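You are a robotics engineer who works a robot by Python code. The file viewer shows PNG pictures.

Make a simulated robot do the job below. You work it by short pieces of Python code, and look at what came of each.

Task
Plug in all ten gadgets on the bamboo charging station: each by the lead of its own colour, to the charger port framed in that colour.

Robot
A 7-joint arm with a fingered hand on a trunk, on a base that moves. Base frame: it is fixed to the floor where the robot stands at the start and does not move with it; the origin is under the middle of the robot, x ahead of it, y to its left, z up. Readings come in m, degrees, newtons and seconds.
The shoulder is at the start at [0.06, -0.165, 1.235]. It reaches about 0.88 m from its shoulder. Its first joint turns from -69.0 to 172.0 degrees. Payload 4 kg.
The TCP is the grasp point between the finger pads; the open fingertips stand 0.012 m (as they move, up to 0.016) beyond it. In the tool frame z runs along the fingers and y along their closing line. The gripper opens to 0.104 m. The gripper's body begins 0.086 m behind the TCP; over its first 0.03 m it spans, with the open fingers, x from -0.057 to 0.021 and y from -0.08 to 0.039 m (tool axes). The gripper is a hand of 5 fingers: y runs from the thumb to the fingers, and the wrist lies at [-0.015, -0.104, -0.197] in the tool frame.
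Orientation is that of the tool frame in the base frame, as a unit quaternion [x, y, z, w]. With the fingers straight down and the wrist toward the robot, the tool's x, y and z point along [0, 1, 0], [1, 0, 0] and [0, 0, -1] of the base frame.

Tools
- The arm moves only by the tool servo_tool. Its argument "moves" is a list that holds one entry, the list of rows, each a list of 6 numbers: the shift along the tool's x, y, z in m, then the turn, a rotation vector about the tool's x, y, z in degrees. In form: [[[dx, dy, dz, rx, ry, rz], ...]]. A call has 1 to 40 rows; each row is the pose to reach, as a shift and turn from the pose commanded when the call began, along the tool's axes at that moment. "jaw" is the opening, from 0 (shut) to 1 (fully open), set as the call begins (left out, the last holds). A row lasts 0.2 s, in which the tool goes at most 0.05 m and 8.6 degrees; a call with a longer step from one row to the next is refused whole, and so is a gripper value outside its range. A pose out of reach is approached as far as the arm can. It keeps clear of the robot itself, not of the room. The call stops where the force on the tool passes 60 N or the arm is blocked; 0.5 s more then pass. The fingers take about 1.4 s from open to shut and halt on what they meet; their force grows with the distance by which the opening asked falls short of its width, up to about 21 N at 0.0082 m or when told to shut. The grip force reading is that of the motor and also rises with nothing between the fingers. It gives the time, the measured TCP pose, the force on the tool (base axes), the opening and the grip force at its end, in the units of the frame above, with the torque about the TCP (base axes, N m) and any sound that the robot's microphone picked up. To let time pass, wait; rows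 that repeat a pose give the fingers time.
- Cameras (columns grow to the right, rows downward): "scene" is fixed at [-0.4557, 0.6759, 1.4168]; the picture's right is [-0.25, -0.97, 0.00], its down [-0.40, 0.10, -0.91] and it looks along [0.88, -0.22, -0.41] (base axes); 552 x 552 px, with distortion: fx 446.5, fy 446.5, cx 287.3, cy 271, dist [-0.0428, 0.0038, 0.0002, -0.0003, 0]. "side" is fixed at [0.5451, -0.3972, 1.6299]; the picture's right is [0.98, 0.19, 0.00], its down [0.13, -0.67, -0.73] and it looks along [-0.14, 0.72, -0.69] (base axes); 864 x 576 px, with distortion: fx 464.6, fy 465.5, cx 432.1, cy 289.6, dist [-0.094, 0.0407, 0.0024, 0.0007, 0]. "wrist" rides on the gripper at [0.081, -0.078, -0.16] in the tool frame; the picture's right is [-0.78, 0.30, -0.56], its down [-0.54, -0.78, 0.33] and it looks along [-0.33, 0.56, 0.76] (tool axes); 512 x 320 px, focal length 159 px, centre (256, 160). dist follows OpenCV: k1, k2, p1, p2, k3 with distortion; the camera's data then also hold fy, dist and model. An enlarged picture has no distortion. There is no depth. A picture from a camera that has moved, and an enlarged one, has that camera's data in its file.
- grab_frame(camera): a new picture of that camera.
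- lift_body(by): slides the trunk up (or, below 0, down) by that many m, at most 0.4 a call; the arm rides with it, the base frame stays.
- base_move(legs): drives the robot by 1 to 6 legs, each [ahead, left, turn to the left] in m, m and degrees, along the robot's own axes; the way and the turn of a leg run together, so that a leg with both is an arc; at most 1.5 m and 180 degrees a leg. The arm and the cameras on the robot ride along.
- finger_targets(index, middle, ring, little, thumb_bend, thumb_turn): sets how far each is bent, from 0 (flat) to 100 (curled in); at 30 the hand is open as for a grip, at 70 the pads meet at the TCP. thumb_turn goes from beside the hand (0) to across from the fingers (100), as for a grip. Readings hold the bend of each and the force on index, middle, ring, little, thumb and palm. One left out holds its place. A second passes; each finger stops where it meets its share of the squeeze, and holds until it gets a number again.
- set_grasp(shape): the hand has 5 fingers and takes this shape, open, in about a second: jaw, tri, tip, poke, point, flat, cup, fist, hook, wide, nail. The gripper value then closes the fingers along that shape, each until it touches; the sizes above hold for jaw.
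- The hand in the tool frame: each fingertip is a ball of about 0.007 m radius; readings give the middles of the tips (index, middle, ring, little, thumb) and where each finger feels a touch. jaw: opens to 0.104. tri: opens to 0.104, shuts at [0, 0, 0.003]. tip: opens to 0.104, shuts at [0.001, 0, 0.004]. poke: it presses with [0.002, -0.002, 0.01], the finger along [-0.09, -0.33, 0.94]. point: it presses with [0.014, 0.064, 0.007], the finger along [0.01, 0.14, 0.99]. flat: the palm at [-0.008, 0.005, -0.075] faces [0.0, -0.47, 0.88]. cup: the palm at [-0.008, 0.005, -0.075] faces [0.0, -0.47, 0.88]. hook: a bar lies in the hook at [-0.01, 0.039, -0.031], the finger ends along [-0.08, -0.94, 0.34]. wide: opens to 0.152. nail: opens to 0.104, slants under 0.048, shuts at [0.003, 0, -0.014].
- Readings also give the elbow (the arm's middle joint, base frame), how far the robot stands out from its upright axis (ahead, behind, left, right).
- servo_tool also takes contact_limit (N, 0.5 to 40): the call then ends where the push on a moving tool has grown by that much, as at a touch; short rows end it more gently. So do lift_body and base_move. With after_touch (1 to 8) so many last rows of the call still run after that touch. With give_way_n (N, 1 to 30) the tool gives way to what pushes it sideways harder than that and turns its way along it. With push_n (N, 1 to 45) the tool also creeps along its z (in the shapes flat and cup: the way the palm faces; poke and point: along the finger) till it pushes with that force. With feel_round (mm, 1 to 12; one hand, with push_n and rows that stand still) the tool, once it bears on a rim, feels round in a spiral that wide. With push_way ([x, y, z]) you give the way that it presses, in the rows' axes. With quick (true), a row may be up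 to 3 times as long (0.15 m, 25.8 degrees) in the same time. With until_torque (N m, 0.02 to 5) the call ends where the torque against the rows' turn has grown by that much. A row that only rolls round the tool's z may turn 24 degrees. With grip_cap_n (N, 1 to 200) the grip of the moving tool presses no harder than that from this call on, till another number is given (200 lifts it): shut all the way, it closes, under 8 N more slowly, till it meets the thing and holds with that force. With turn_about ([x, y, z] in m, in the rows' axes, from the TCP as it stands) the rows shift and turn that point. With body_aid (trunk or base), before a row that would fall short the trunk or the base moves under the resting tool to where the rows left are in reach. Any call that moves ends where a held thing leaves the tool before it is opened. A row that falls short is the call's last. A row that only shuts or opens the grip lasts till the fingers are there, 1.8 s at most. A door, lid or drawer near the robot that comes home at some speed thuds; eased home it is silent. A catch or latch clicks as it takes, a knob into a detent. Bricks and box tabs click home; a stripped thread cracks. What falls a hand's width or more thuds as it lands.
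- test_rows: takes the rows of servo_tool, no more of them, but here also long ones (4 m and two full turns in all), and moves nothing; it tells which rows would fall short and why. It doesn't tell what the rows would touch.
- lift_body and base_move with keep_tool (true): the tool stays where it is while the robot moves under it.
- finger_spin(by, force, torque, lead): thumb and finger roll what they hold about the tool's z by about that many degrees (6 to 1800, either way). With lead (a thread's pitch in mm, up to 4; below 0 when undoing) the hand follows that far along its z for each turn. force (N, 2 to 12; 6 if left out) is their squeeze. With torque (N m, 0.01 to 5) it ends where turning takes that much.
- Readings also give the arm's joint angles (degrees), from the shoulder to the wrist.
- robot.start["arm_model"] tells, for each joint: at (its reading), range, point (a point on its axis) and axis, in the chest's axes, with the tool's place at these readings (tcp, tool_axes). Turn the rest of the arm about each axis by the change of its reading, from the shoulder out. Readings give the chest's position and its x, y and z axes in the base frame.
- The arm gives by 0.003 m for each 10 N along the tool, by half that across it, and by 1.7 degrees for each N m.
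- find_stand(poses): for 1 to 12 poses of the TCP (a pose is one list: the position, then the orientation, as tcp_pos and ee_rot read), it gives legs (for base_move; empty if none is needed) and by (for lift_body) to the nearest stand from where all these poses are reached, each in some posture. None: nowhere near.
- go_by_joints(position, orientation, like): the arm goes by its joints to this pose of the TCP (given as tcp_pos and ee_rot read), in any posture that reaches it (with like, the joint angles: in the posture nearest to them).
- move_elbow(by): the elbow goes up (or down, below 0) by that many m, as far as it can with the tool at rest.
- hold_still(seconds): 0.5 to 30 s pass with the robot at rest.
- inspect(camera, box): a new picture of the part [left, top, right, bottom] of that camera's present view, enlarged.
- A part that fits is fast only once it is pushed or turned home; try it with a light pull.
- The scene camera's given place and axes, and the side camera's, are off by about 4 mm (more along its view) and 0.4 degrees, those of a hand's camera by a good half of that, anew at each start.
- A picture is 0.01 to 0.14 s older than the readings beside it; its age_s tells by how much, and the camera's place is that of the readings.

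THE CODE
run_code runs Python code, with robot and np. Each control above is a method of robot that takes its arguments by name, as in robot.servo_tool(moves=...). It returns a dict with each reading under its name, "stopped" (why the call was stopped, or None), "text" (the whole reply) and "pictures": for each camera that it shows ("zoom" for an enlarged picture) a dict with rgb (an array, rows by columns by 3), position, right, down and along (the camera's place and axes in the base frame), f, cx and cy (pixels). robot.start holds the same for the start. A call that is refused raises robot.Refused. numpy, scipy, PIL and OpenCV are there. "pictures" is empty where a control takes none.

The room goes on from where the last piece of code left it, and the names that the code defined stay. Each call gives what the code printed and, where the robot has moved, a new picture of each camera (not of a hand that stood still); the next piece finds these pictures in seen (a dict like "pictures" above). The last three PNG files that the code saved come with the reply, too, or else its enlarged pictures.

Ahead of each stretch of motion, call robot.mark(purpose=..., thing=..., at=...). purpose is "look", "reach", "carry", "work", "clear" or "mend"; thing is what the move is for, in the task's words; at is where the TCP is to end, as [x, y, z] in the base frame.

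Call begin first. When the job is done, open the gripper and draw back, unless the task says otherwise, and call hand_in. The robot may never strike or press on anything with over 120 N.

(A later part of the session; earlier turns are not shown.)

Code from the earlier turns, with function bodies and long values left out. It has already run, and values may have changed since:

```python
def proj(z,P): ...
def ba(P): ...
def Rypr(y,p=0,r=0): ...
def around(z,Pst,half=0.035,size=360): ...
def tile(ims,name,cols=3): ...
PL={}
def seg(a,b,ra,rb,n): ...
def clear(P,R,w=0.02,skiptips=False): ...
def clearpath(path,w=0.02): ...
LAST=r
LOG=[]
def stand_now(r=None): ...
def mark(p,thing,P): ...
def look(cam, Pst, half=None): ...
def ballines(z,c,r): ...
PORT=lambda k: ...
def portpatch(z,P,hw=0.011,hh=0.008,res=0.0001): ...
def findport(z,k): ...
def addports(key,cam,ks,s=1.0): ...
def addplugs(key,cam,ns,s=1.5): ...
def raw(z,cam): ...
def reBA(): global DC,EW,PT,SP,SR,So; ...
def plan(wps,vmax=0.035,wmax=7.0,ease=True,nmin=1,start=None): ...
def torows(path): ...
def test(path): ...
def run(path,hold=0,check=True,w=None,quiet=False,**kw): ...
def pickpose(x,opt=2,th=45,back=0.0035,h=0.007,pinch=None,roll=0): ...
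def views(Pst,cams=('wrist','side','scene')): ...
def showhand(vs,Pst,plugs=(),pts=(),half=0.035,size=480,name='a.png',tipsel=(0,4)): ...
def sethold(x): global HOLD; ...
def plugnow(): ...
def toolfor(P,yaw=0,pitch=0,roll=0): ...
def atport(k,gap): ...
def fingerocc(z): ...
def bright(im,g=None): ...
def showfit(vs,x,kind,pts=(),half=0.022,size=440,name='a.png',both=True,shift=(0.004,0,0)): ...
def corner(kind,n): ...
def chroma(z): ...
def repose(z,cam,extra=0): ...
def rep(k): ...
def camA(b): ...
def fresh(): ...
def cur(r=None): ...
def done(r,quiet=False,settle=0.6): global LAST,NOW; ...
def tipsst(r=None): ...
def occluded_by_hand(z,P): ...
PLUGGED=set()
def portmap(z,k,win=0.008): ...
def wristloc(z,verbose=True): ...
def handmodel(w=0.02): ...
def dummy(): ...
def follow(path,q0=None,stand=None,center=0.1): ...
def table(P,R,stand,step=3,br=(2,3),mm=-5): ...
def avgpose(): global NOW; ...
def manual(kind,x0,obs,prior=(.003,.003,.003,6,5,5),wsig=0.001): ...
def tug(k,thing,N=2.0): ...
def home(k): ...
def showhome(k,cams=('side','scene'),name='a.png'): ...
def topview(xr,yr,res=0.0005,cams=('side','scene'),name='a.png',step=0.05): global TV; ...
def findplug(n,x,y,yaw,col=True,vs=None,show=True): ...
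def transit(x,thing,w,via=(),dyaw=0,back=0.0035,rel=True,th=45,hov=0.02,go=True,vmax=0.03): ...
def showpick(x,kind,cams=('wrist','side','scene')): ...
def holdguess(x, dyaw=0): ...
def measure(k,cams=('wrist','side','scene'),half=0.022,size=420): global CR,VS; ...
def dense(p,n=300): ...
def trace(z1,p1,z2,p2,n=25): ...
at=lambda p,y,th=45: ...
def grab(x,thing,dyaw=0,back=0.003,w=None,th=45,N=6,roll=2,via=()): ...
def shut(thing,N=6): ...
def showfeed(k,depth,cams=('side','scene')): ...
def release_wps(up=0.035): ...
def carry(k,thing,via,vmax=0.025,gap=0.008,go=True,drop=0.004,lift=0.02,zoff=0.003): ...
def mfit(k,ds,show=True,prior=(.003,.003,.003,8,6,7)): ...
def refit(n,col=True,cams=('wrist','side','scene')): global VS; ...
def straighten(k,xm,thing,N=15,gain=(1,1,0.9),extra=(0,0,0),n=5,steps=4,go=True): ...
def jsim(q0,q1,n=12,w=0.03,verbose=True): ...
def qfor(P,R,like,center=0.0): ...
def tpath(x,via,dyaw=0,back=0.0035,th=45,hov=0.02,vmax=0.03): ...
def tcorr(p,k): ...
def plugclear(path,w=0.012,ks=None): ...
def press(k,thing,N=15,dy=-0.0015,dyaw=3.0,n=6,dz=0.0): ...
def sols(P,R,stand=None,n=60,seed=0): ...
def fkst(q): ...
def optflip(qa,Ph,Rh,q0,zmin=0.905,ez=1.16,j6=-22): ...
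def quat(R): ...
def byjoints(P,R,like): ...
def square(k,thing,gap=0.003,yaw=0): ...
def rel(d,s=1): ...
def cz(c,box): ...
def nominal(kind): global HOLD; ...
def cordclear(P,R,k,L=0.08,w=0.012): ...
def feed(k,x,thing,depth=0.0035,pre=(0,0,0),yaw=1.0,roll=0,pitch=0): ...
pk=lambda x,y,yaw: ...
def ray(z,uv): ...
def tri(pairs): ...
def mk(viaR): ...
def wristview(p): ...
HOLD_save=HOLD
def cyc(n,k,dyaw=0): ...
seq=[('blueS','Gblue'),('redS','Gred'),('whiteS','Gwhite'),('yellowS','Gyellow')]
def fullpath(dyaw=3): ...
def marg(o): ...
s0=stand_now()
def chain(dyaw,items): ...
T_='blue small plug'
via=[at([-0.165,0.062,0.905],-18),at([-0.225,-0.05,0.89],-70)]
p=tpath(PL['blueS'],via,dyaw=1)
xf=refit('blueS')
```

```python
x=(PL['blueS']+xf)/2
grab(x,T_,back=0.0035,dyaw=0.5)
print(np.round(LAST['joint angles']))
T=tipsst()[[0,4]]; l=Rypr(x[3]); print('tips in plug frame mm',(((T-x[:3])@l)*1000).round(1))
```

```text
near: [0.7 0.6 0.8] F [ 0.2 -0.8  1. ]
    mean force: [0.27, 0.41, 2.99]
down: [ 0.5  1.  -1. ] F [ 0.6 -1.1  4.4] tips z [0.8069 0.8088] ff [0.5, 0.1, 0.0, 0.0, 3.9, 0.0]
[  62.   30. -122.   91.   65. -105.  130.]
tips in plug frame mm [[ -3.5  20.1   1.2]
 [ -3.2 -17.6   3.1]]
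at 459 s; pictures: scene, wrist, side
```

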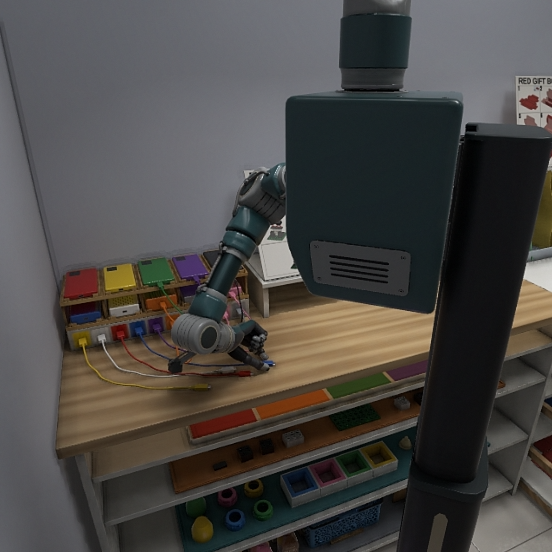

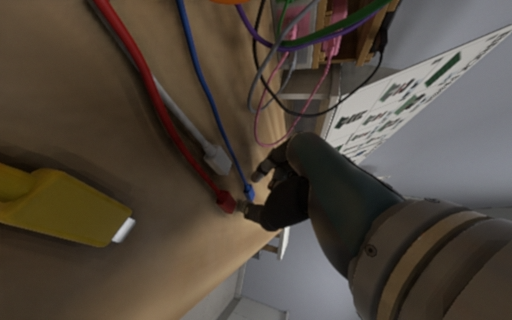

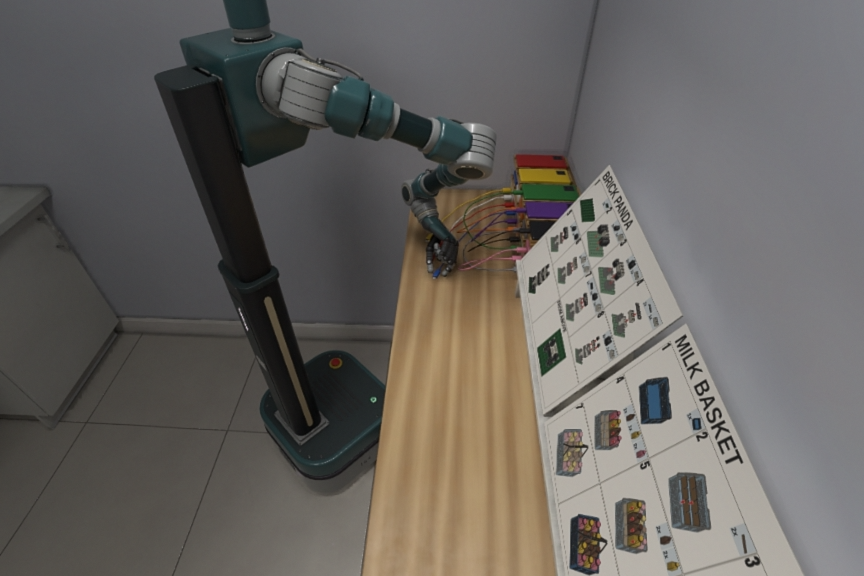

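```python
xg=refit('blueS'); print(LAST['text'][-900:])
```

```text
blueS [  -0.2291   -0.1963    0.8057 -109.7392    0.        0.    ] -> [  -0.2304   -0.1936    0.8057 -110.0055    0.        0.    ] [38, 11, 4] 0.25
, 0.5257, 0.8093]
ee_rot: [0.715, 0.585, -0.286, 0.253]
ft_force: [0.8, -1.0, 4.4]
mean force: [0.27, 0.41, 2.99]
torque: [-0.03, 0.08, 0.04]
width: 0.0251
grasp_force: 0.1
shape: tip
bend: [60.0, 93.0, 95.0, 96.0, 61.0, 100.0]
finger forces: [0.5, 0.1, 0.0, 0.0, 3.9, 0.0]
fingertips: [[0.0, 0.019, 0.005], [-0.0093, -0.0048, -0.0484], [-0.0251, -0.0068, -0.0562], [-0.0356, -0.0075, -0.0624], [-0.0021, -0.0186, 0.003]]
touch: [[0.0028, 0.0213, 0.0119], -, -, -, [0.0022, -0.0235, 0.0119]]
joint angles: [62.2, 30.2, -121.7, 91.2, 64.6, -105.4, 129.9]
elbow: [0.455, 0.4972, 1.1778]
joints allow a turn about the tool's z of: [60.0, -270.0]
trunk travel left (down, up): [-0.822, 0.088]
robot x, y, heading: [0.0076, 0.417, 55.3]
stands out: [0.425, 0.24, 0.24, 0.403]
chest position: [0.0122, 0.4155, 1.3272]
chest axes: [[0.5692, 0.8222, -0.0021], [-0.8222, 0.5692, 0.002], [0.0028, 0.0006, 1.0]]
at 459 s; pictures: a.png
```

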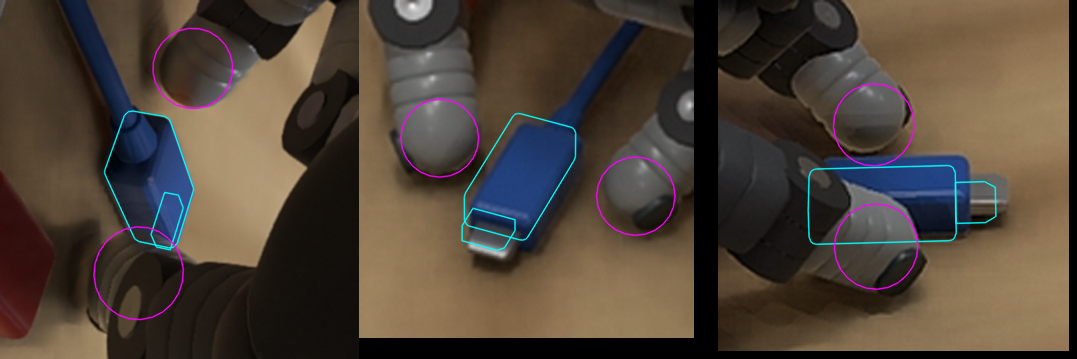

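```python
shut(T_); print(holdguess(x)); print(LAST['fingertips'][0],LAST['fingertips'][4])
T_='blue small plug into the blue gadget'
viaB=[([-0.235,-0.12,0.86],-95),([-0.235,0.02,0.895],-60),([-0.15,0.135,0.905],-20),([-0.08,0.175,0.893],-3)]
p=carry('Gblue',T_,viaB,vmax=0.024,go=False); print(plugclear(p))
measure('Gblue',size=340)
```

```text
mean force: [1.21, 0.2, 6.67]
shut: grip 21.0 ff [27.6, 0.0, 0.0, 0.0, 19.1, 0.0] tips z [0.8073 0.8099] apart 0.0211 F [ 2.  -0.4  8.1]
[  -0.228    -0.1967    0.8057 -109.0978    0.        0.    ]
[0.0012, 0.0096, 0.0053] [-0.0005, -0.0112, 0.0022]
24 {'wall': 0.0226, 'station': 0.0254, 'shelf': 0.021, 'gadgets': 0.0227} home clear 0.0041
every row is in reach
(array([  67.,   29., -123.,   97.,   65., -110.,  129.]), True, array([-0.15, -0.21,  1.2 ]))
(array([  72.,   18., -124.,   95.,   64., -111.,  122.]), True, array([-0.17, -0.15,  1.22]))
(array([  77.,    9., -127.,   93.,   59., -109.,  111.]), True, array([-0.2 , -0.1 ,  1.24]))
(array([  81.,    3., -131.,   92.,   51., -102.,  100.]), True, array([-0.22, -0.07,  1.26]))
(array([  85.,    5., -135.,   91.,   39.,  -88.,   88.]), True, array([-0.21, -0.08,  1.29]))
(array([  88.,   10., -138.,   89.,   25.,  -69.,   78.]), True, array([-0.19, -0.1 ,  1.3 ]))
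(array([  86.,   16., -139.,   79.,   11.,  -49.,   73.]), True, array([-0.16, -0.13,  1.29]))
(array([  83.,   19., -137.,   70.,    7.,  -39.,   71.]), True, array([-0.16, -0.15,  1.27]))
{}
   expected [  -0.228    -0.1967    0.8057 -109.0978    0.        0.    ] port [0.0037 0.1799 0.8824] offsets [0, 364, 728] grip 21.0
at 460 s; pictures: scene, wrist, side, a.png
```

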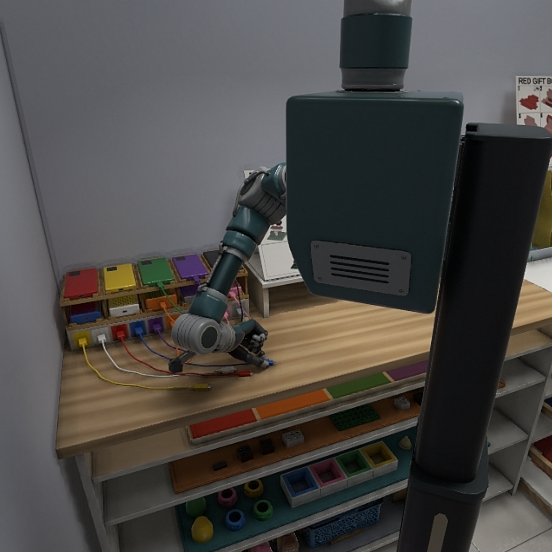

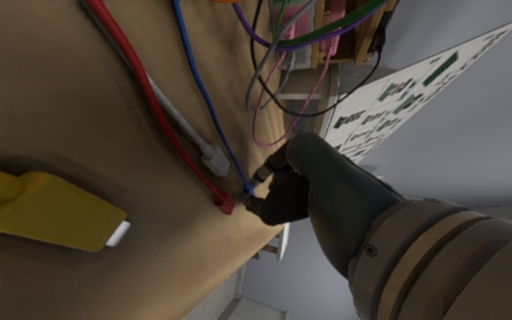

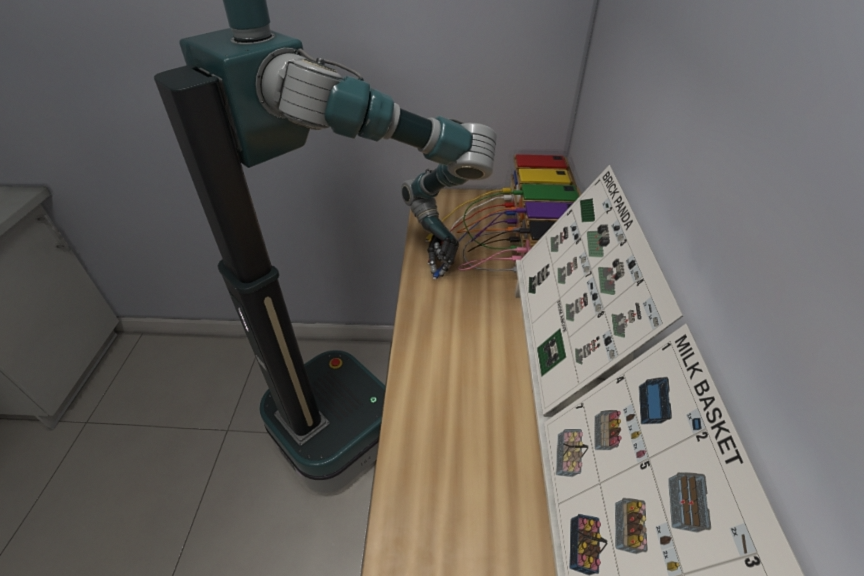

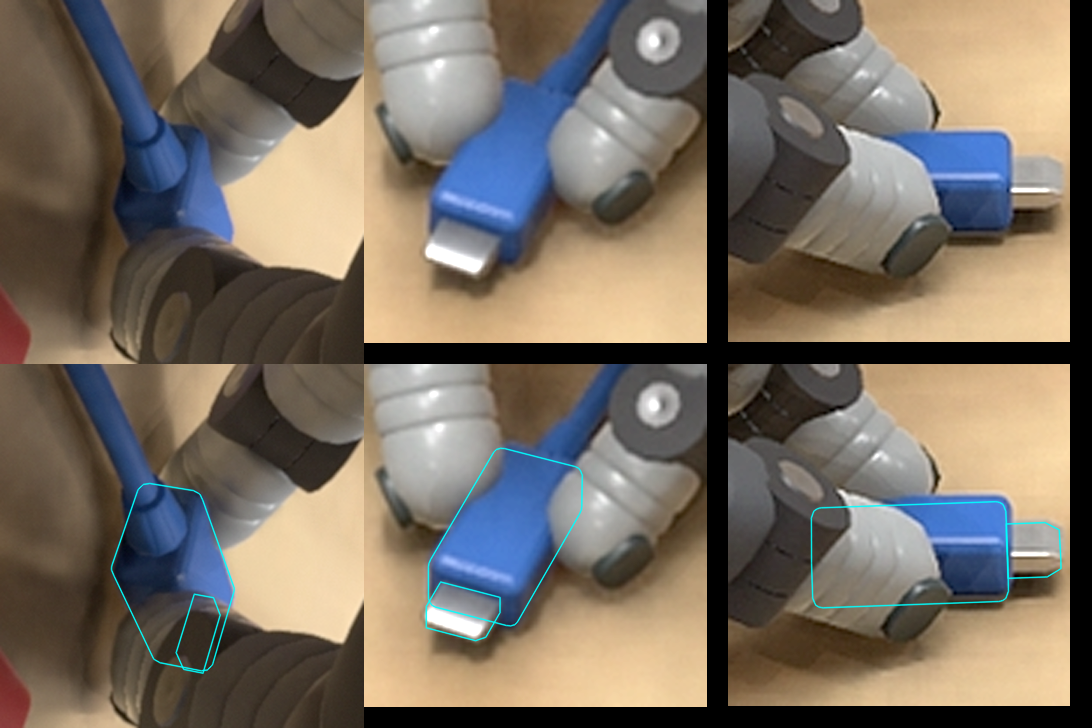

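```python
carry('Gblue',T_,viaB,vmax=0.022)
measure('Gblue')
```

```text
26 {'bench': 0.0284, 'wall': 0.0226, 'station': 0.0254, 'shelf': 0.021, 'gadgets': 0.0227} home clear 0.0041
t 465.9 | P [-0.0331  0.1819  0.8921] (settled [0.6 0.7 1.2] ) F [-0.3 -0.9  0.3] w 0.0052 grip 9.5 q [  77   25 -122   72    5  -41   58] elb [-0.15 -0.18  1.24]
    off mm [-2.4  1.4  0.8] deg [ 0.4  0.2 -0.1]
   expected [-0.0264  0.181   0.8856  0.0176  0.2744  0.2898] port [0.0037 0.1799 0.8824] offsets [0, 430, 860] grip 9.5
at 466 s; pictures: scene, wrist, side, a.png
```

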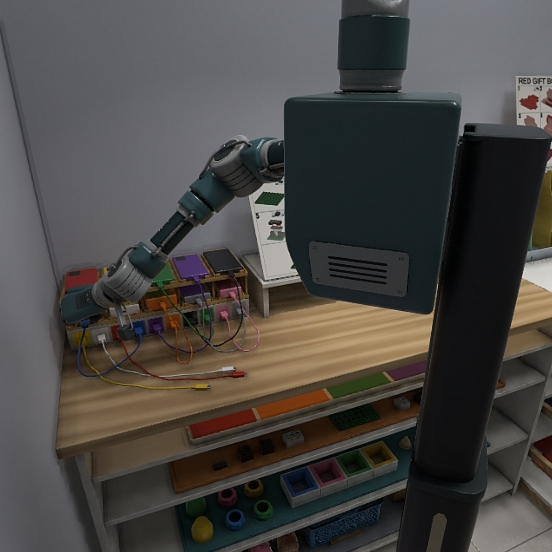

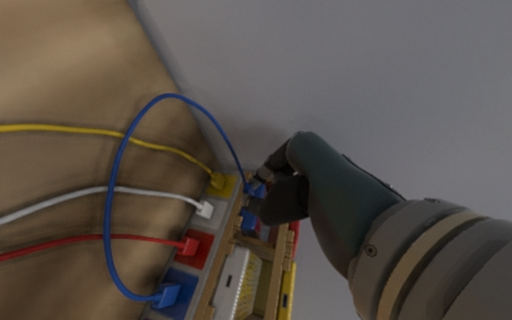

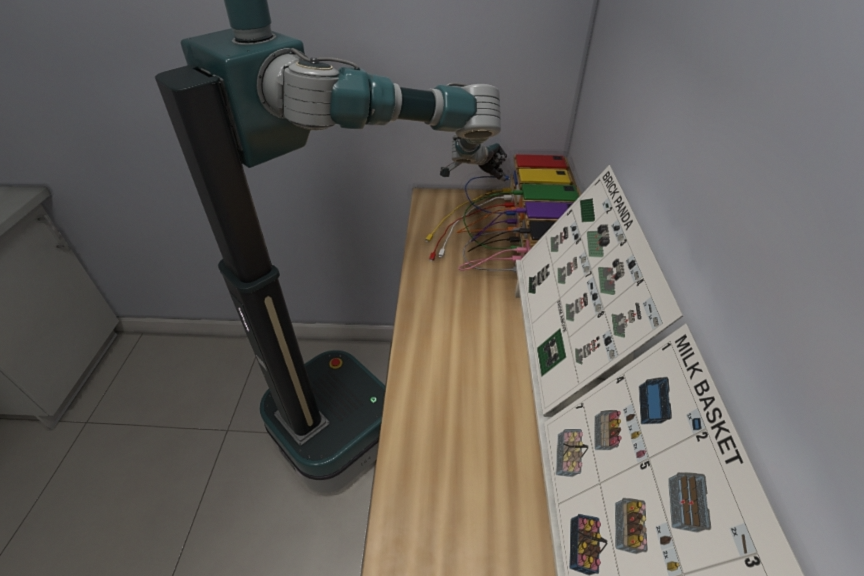

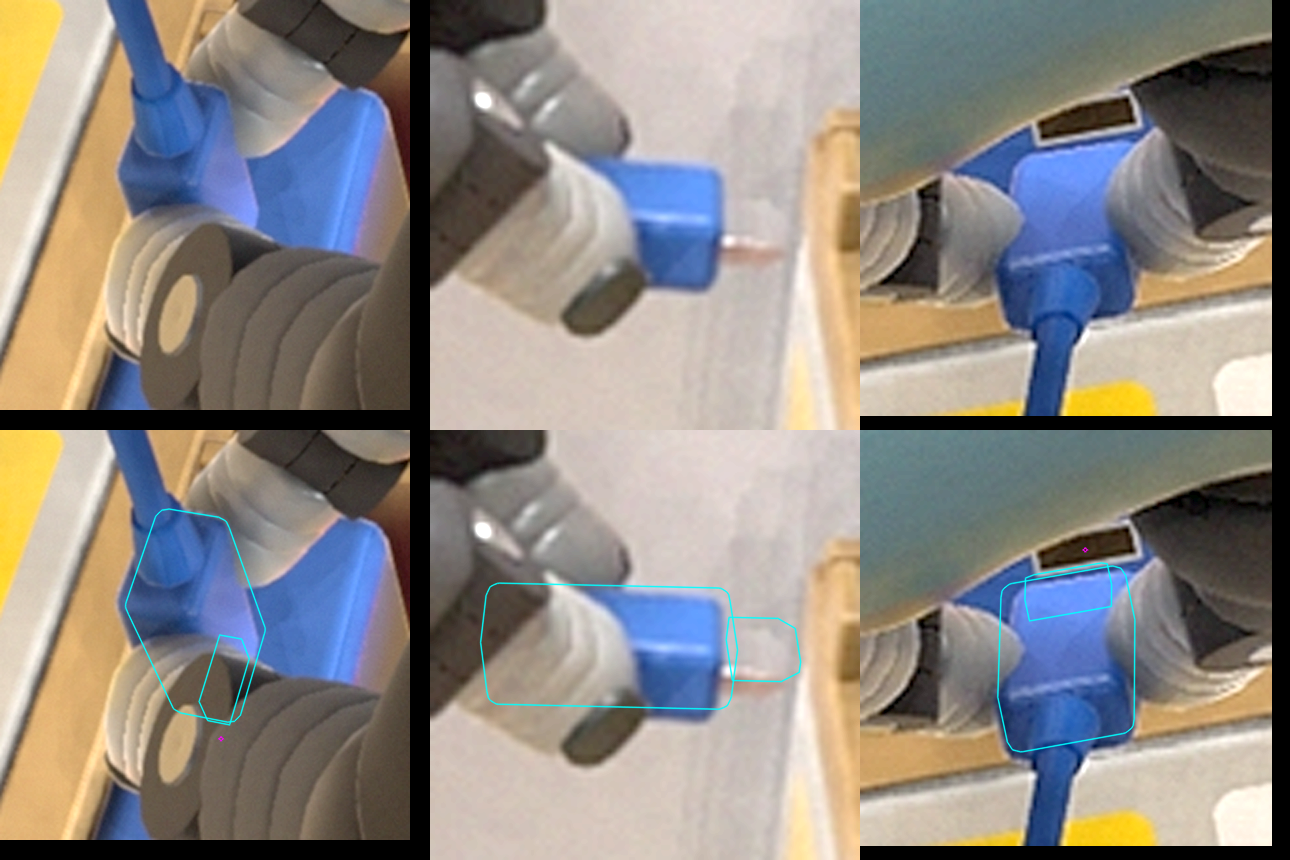

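```python
print(LAST['finger forces'],LAST['fingertips'][0],LAST['fingertips'][4])
from PIL import Image, ImageDraw
def big(sc=1.5):
    ims=[]
    for z in CR:
        im=Image.fromarray(np.clip(z['rgb']*(1.0 if z['rgb'].max()>2 else 255),0,255).astype(np.uint8)) ; ims.append(im)
    return ims
print([c['rgb'].shape for c in CR],[c['rgb'].dtype for c in CR])
```

```text
[10.2, 0.0, 0.0, 0.0, 10.3, 0.0] [0.0012, 0.0096, 0.0053] [0.0007, -0.012, 0.0031]
[(410, 410, 3), (430, 430, 3), (416, 412, 3)] [dtype('uint8'), dtype('uint8'), dtype('uint8')]
at 466 s; pictures: none, as the robot has not moved
```

```python
def bigview(names=(('rtl','rtr','rbr','rbl','ftl'),('ftl','ftr','fbr','mtl','mtr'),('rtl','rtr','rbr','rbl','ftl','ftr')),x=None,kind='S',sc=1.6,idx=(0,1,2),name='b.png'):
    x=plugnow() if x is None else x; R=Rypr(*x[3:]); ims=[]
    for i in idx:
        z=CR[i]; im=Image.fromarray(bright(z['rgb'])); W,H=im.size; im=im.resize((int(W*sc),int(H*sc)),Image.BICUBIC); d=ImageDraw.Draw(im)
        for u in range(0,W,50):
            d.text((u*sc+2,0),str(u),fill=(255,255,0)); d.line([(u*sc,0),(u*sc,8)],fill=(255,255,0))
            for v in range(0,H,50): d.point((u*sc,v*sc),fill=(255,255,0)); d.ellipse([u*sc-1,v*sc-1,u*sc+1,v*sc+1],fill=(255,255,0))
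        for v in range(50,H,50): d.text((0,v*sc-5),str(v),fill=(255,255,0))
        for n in names[i]:
            u,v=proj(z,ba(corner(kind,n)@R.T+x[:3])); d.ellipse([u*sc-2,v*sc-2,u*sc+2,v*sc+2],outline=(255,0,255)); d.text((u*sc+4,v*sc-4),n,fill=(255,0,255)); print(i,n,(round(u),round(v)),end='; ')
        ims.append(np.array(im)); print()
    tile(ims,name,3)
bigview(sc=1.5)
print([ (l['time'],l['grasp_force']) for l in LOG if l.get('width',1)<0.0075][-40:])
```

```text
0 rtl (224, 90); 0 rtr (193, 189); 0 rbr (126, 178); 0 rbl (160, 79); 0 ftl (263, 197); 
1 ftl (295, 160); 1 ftr (304, 216); 1 fbr (296, 277); 1 mtl (365, 198); 1 mtr (370, 231); 
2 rtl (141, 263); 2 rtr (258, 242); 2 rbr (270, 300); 2 rbl (153, 321); 2 ftl (144, 156); 2 ftr (259, 136); 
[(97.3, 21.4), (176.9, 20.7), (197.9, 21.0), (208.8, 20.6), (213.8, 9.6), (215.9, 19.8), (218.2, 21.1), (219.4, 21.0), (234.5, 20.8), (236.0, 9.1), (240.0, 9.6), (241.3, 10.1), (243.9, 20.4), (245.8, 20.8), (247.7, 20.8), (250.5, 21.0), (251.7, 20.8), (262.2, 21.0), (266.4, 9.2), (268.6, 14.6), (271.0, 21.0), (272.6, 20.3), (282.8, 20.4), (288.8, 9.4), (291.5, 21.1), (293.8, 21.4), (295.4, 21.0), (305.4, 21.2), (310.0, 9.4), (312.2, 20.9), (314.3, 20.8), (316.0, 21.1), (317.5, 20.2), (331.1, 20.6), (342.4, 9.4), (346.4, 9.0), (352.4, 21.1), (406.3, 0.1), (460.1, 21.0), (465.9, 9.5)]
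at 466 s; pictures: b.png
```

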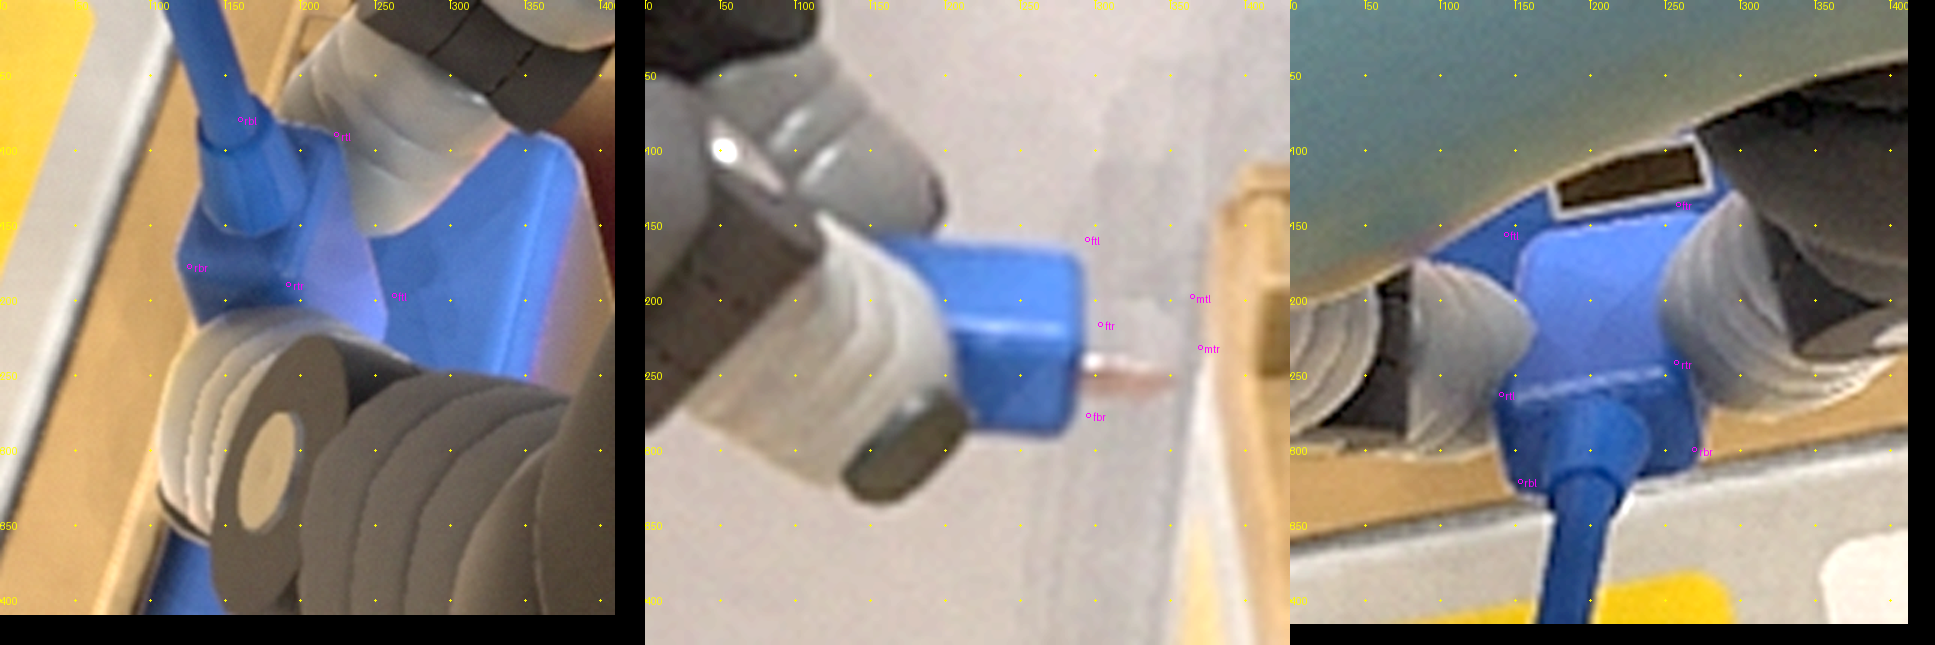

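```python
xm=mfit('Gblue',[dict(rtl=(221,91),rtr=(190,187),rbr=(122,175),ftl=(254,206)),dict(ftl=(284,170),ftr=(289,221),fbr=(281,285),mtl=(350,207),mtr=(354,245)),dict(rtl=(141,266),rtr=(260,246),rbr=(272,305),rbl=(153,325),ftl=(156,163),ftr=(270,143))],prior=(.003,.003,.003,10,6,10))
```

```text
res [ 0.2 -0.3 -0.1  0.4  0.1  0.3 -0.2 -0.5  0.  -0.7 -0.3  0.9 -0.7 -0.1  0.8  0.7  0.3 -1.   0.3  0.1 -0.5  0.2 -0.3  0.   0.6 -0.1  0.  -0.2  0.1  0.1] wrist shift [ 0.2 -0.4 -0.1]
   fit [-0.0278  0.1803  0.8856 -2.3435  1.5797 -0.2422] tip vs port [-12.3  -0.4   2.6]
at 466 s; pictures: a.png
```

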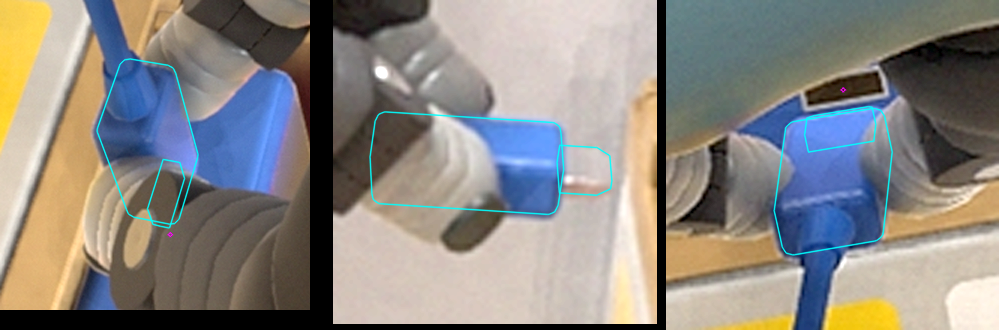

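```python
feed('Gblue',xm,T_,depth=0.0033,yaw=-0.5,roll=2,pre=(0,-0.0004,-0.0005))
showfeed('Gblue',0.002)
```

```text
feed: F [-4.1 -1.1  1. ] [0.0012, 0.0096, 0.0053] [-0.0002, -0.0111, 0.002]
   tip vs port mm [ 1.1  0.4 -1. ] (home at 6.8) ypr [-0.2 -0.2  2. ] ff 20.2 20.7 tq [-0.    0.04 -0.01]
at 468 s; pictures: scene, wrist, side, a.png
```

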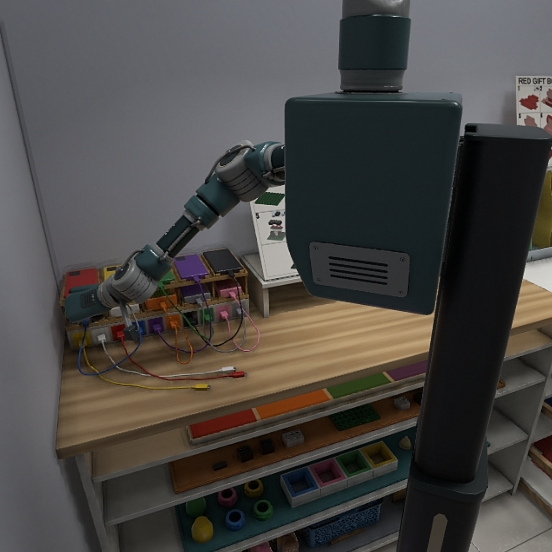

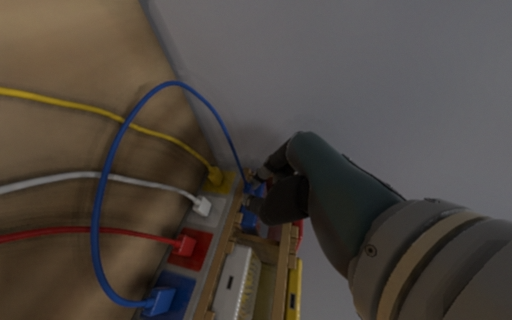

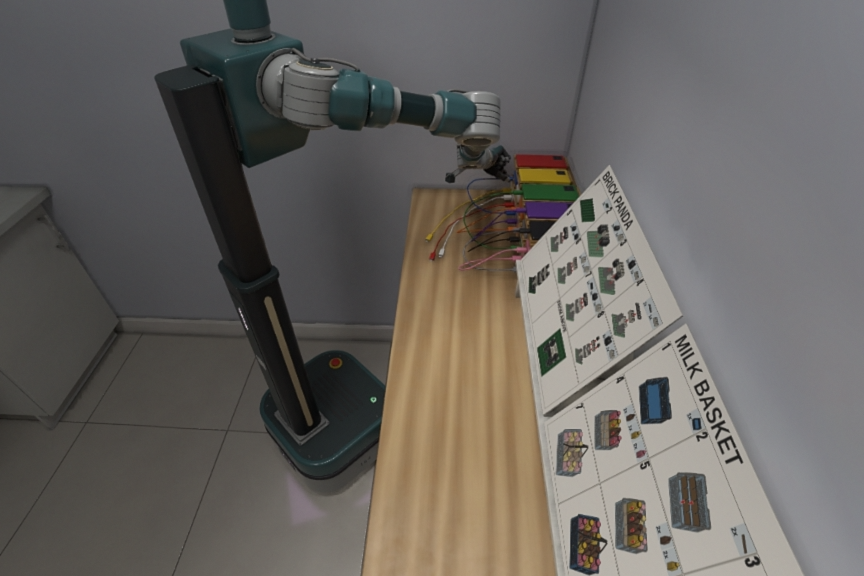

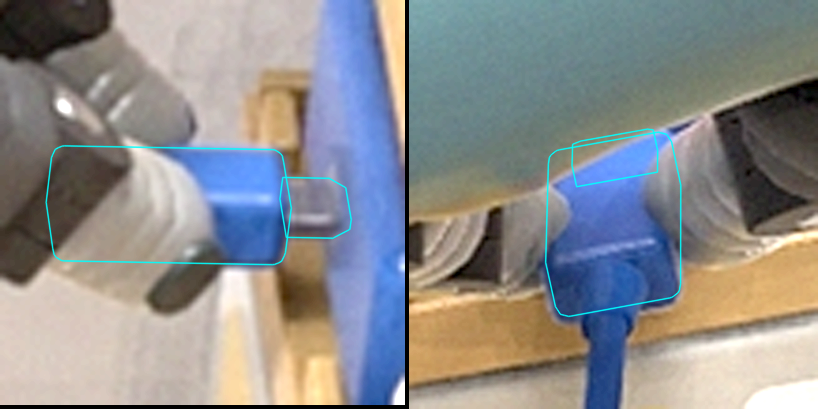

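```python
measure('Gblue'); bigview(sc=1.5)
```

```text
expected [-0.0145  0.1803  0.8814 -0.1708 -0.2386  1.972 ] port [0.0037 0.1799 0.8824] offsets [0, 425, 850] grip 21.0
0 rtl (232, 88); 0 rtr (200, 185); 0 rbr (133, 173); 0 rbl (167, 77); 0 ftl (263, 203); 
1 ftl (292, 159); 1 ftr (301, 219); 1 fbr (293, 278); 1 mtl (362, 197); 1 mtr (367, 232); 
2 rtl (142, 256); 2 rtr (258, 239); 2 rbr (267, 296); 2 rbl (152, 314); 2 ftl (145, 149); 2 ftr (259, 133);
at 468 s; pictures: a.png, b.png
```

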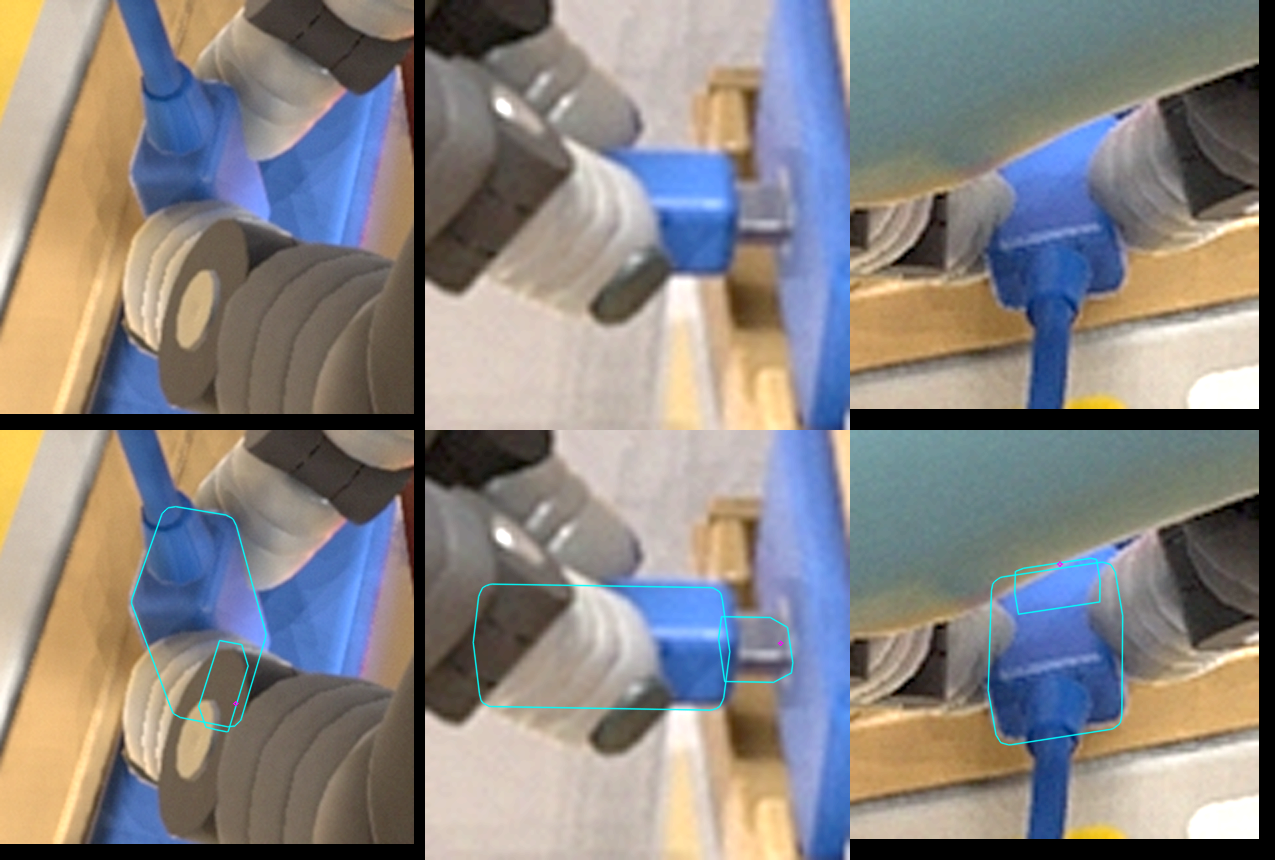

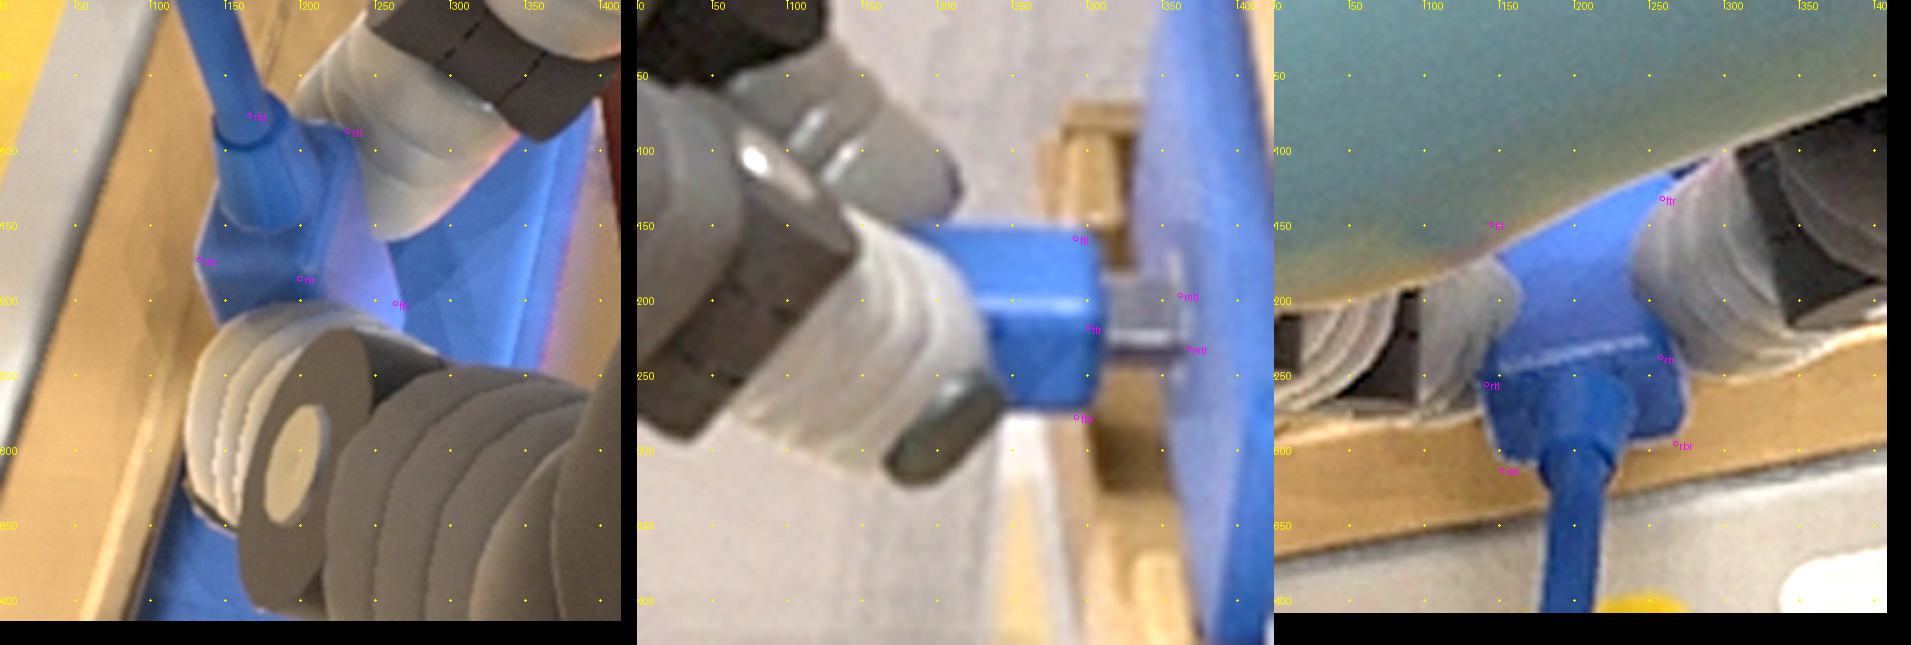

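```python
if press('Gblue',T_,N=15,dy=-0.0006,dyaw=0.5,n=7,dz=0.0006):
    tug('Gblue',T_); PLUGGED.add('Gblue')
showhome('Gblue')
```

```text
mean force: [-11.74, -3.34, 2.22] / heard: snap
   press: F [-13.7  -2.1   3.1]
   tip vs port mm [ 9.   0.5 -1.7] (home at 6.8) ypr [0.3 0.4 2. ] ff 21.3 24.5 tq [0.01 0.04 0.  ]
    mean force: [-0.98, 0.46, 0.1]
   tug: F [ 4.5  1.5 -0.6]
   tip vs port mm [ 5.2 -1.2 -1.3] (home at 6.8) ypr [-0.  -0.3  2.1] ff 19.6 18.8 tq [ 0.03 -0.05  0.01]
at 472 s; pictures: scene, wrist, side, a.png
```

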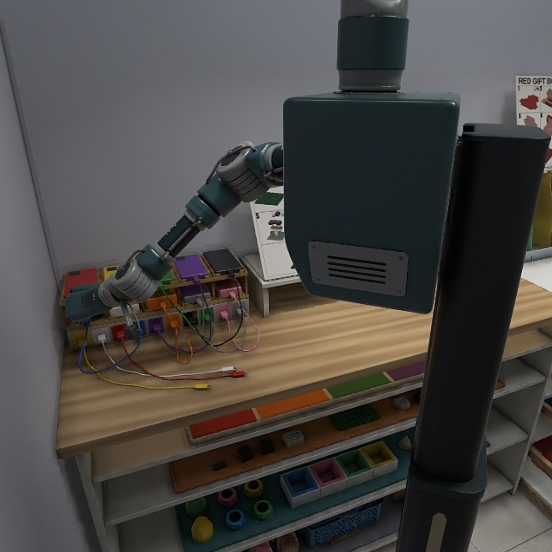

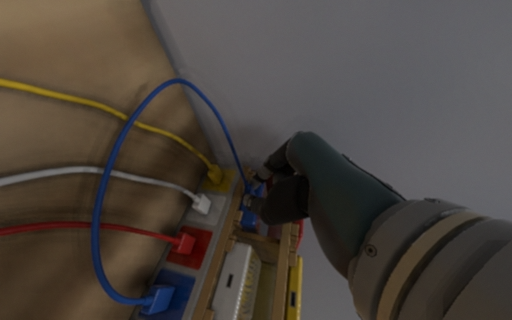

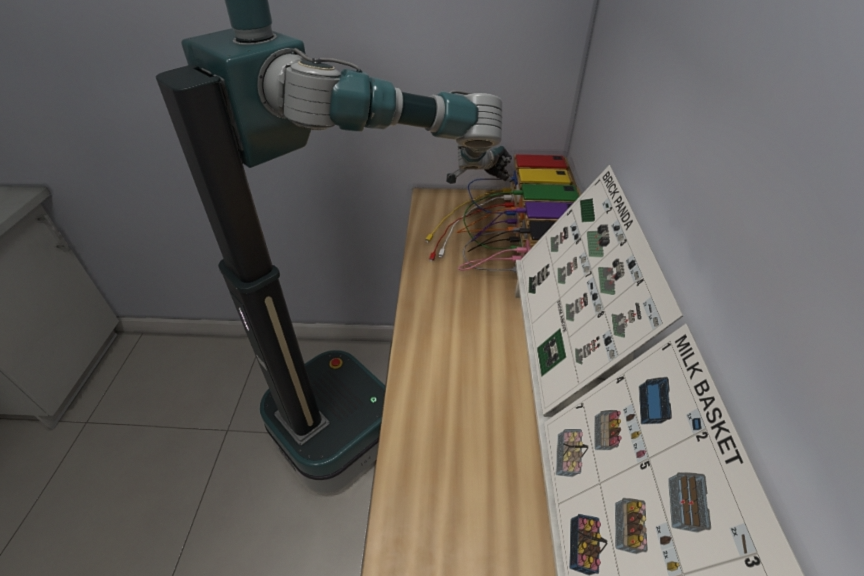

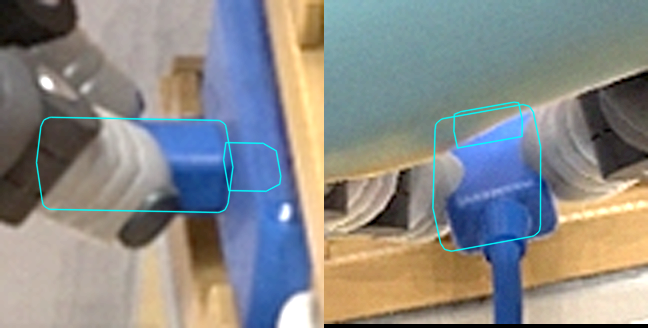

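```python
topview((-0.33,0.02),(-0.22,0.25),0.0006,['side','scene'])
for n,col in [('yellowS',True),('whiteS',False),('redS',True)]:
    findplug(n,PL[n][0],PL[n][1],PL[n][3],col)
via=[at([-0.16,0.135,0.93],-20),at([-0.235,0.0,0.895],-70)]
p=tpath(PL['redS'],via,dyaw=1); print(len(p),test(p),plugclear(p[3:],0.021),clearpath(p,0.021))
```

```text
yellowS [  -0.2554   -0.0372    0.8057 -110.8132    0.        0.    ] [32, 56] 0.28
whiteS [ -0.2175  -0.1054   0.8057 -99.9132   0.       0.    ] [33, 49] 0.39
redS [ -0.2455  -0.1367   0.8057 -99.8975   0.       0.    ] [18, 27] 0.37
22 every row is in reach {} {'bench': np.float64(0.0118), 'wall': np.float64(0.0254), 'riser': np.float64(0.2141), 'leg': np.float64(0.2227), 'station': np.float64(0.0101), 'shelf': np.float64(0.0078), 'gadgets': np.float64(0.0085), 'board': np.float64(0.2291)}
at 472 s; pictures: scene, wrist, side, a.png, b.png
```

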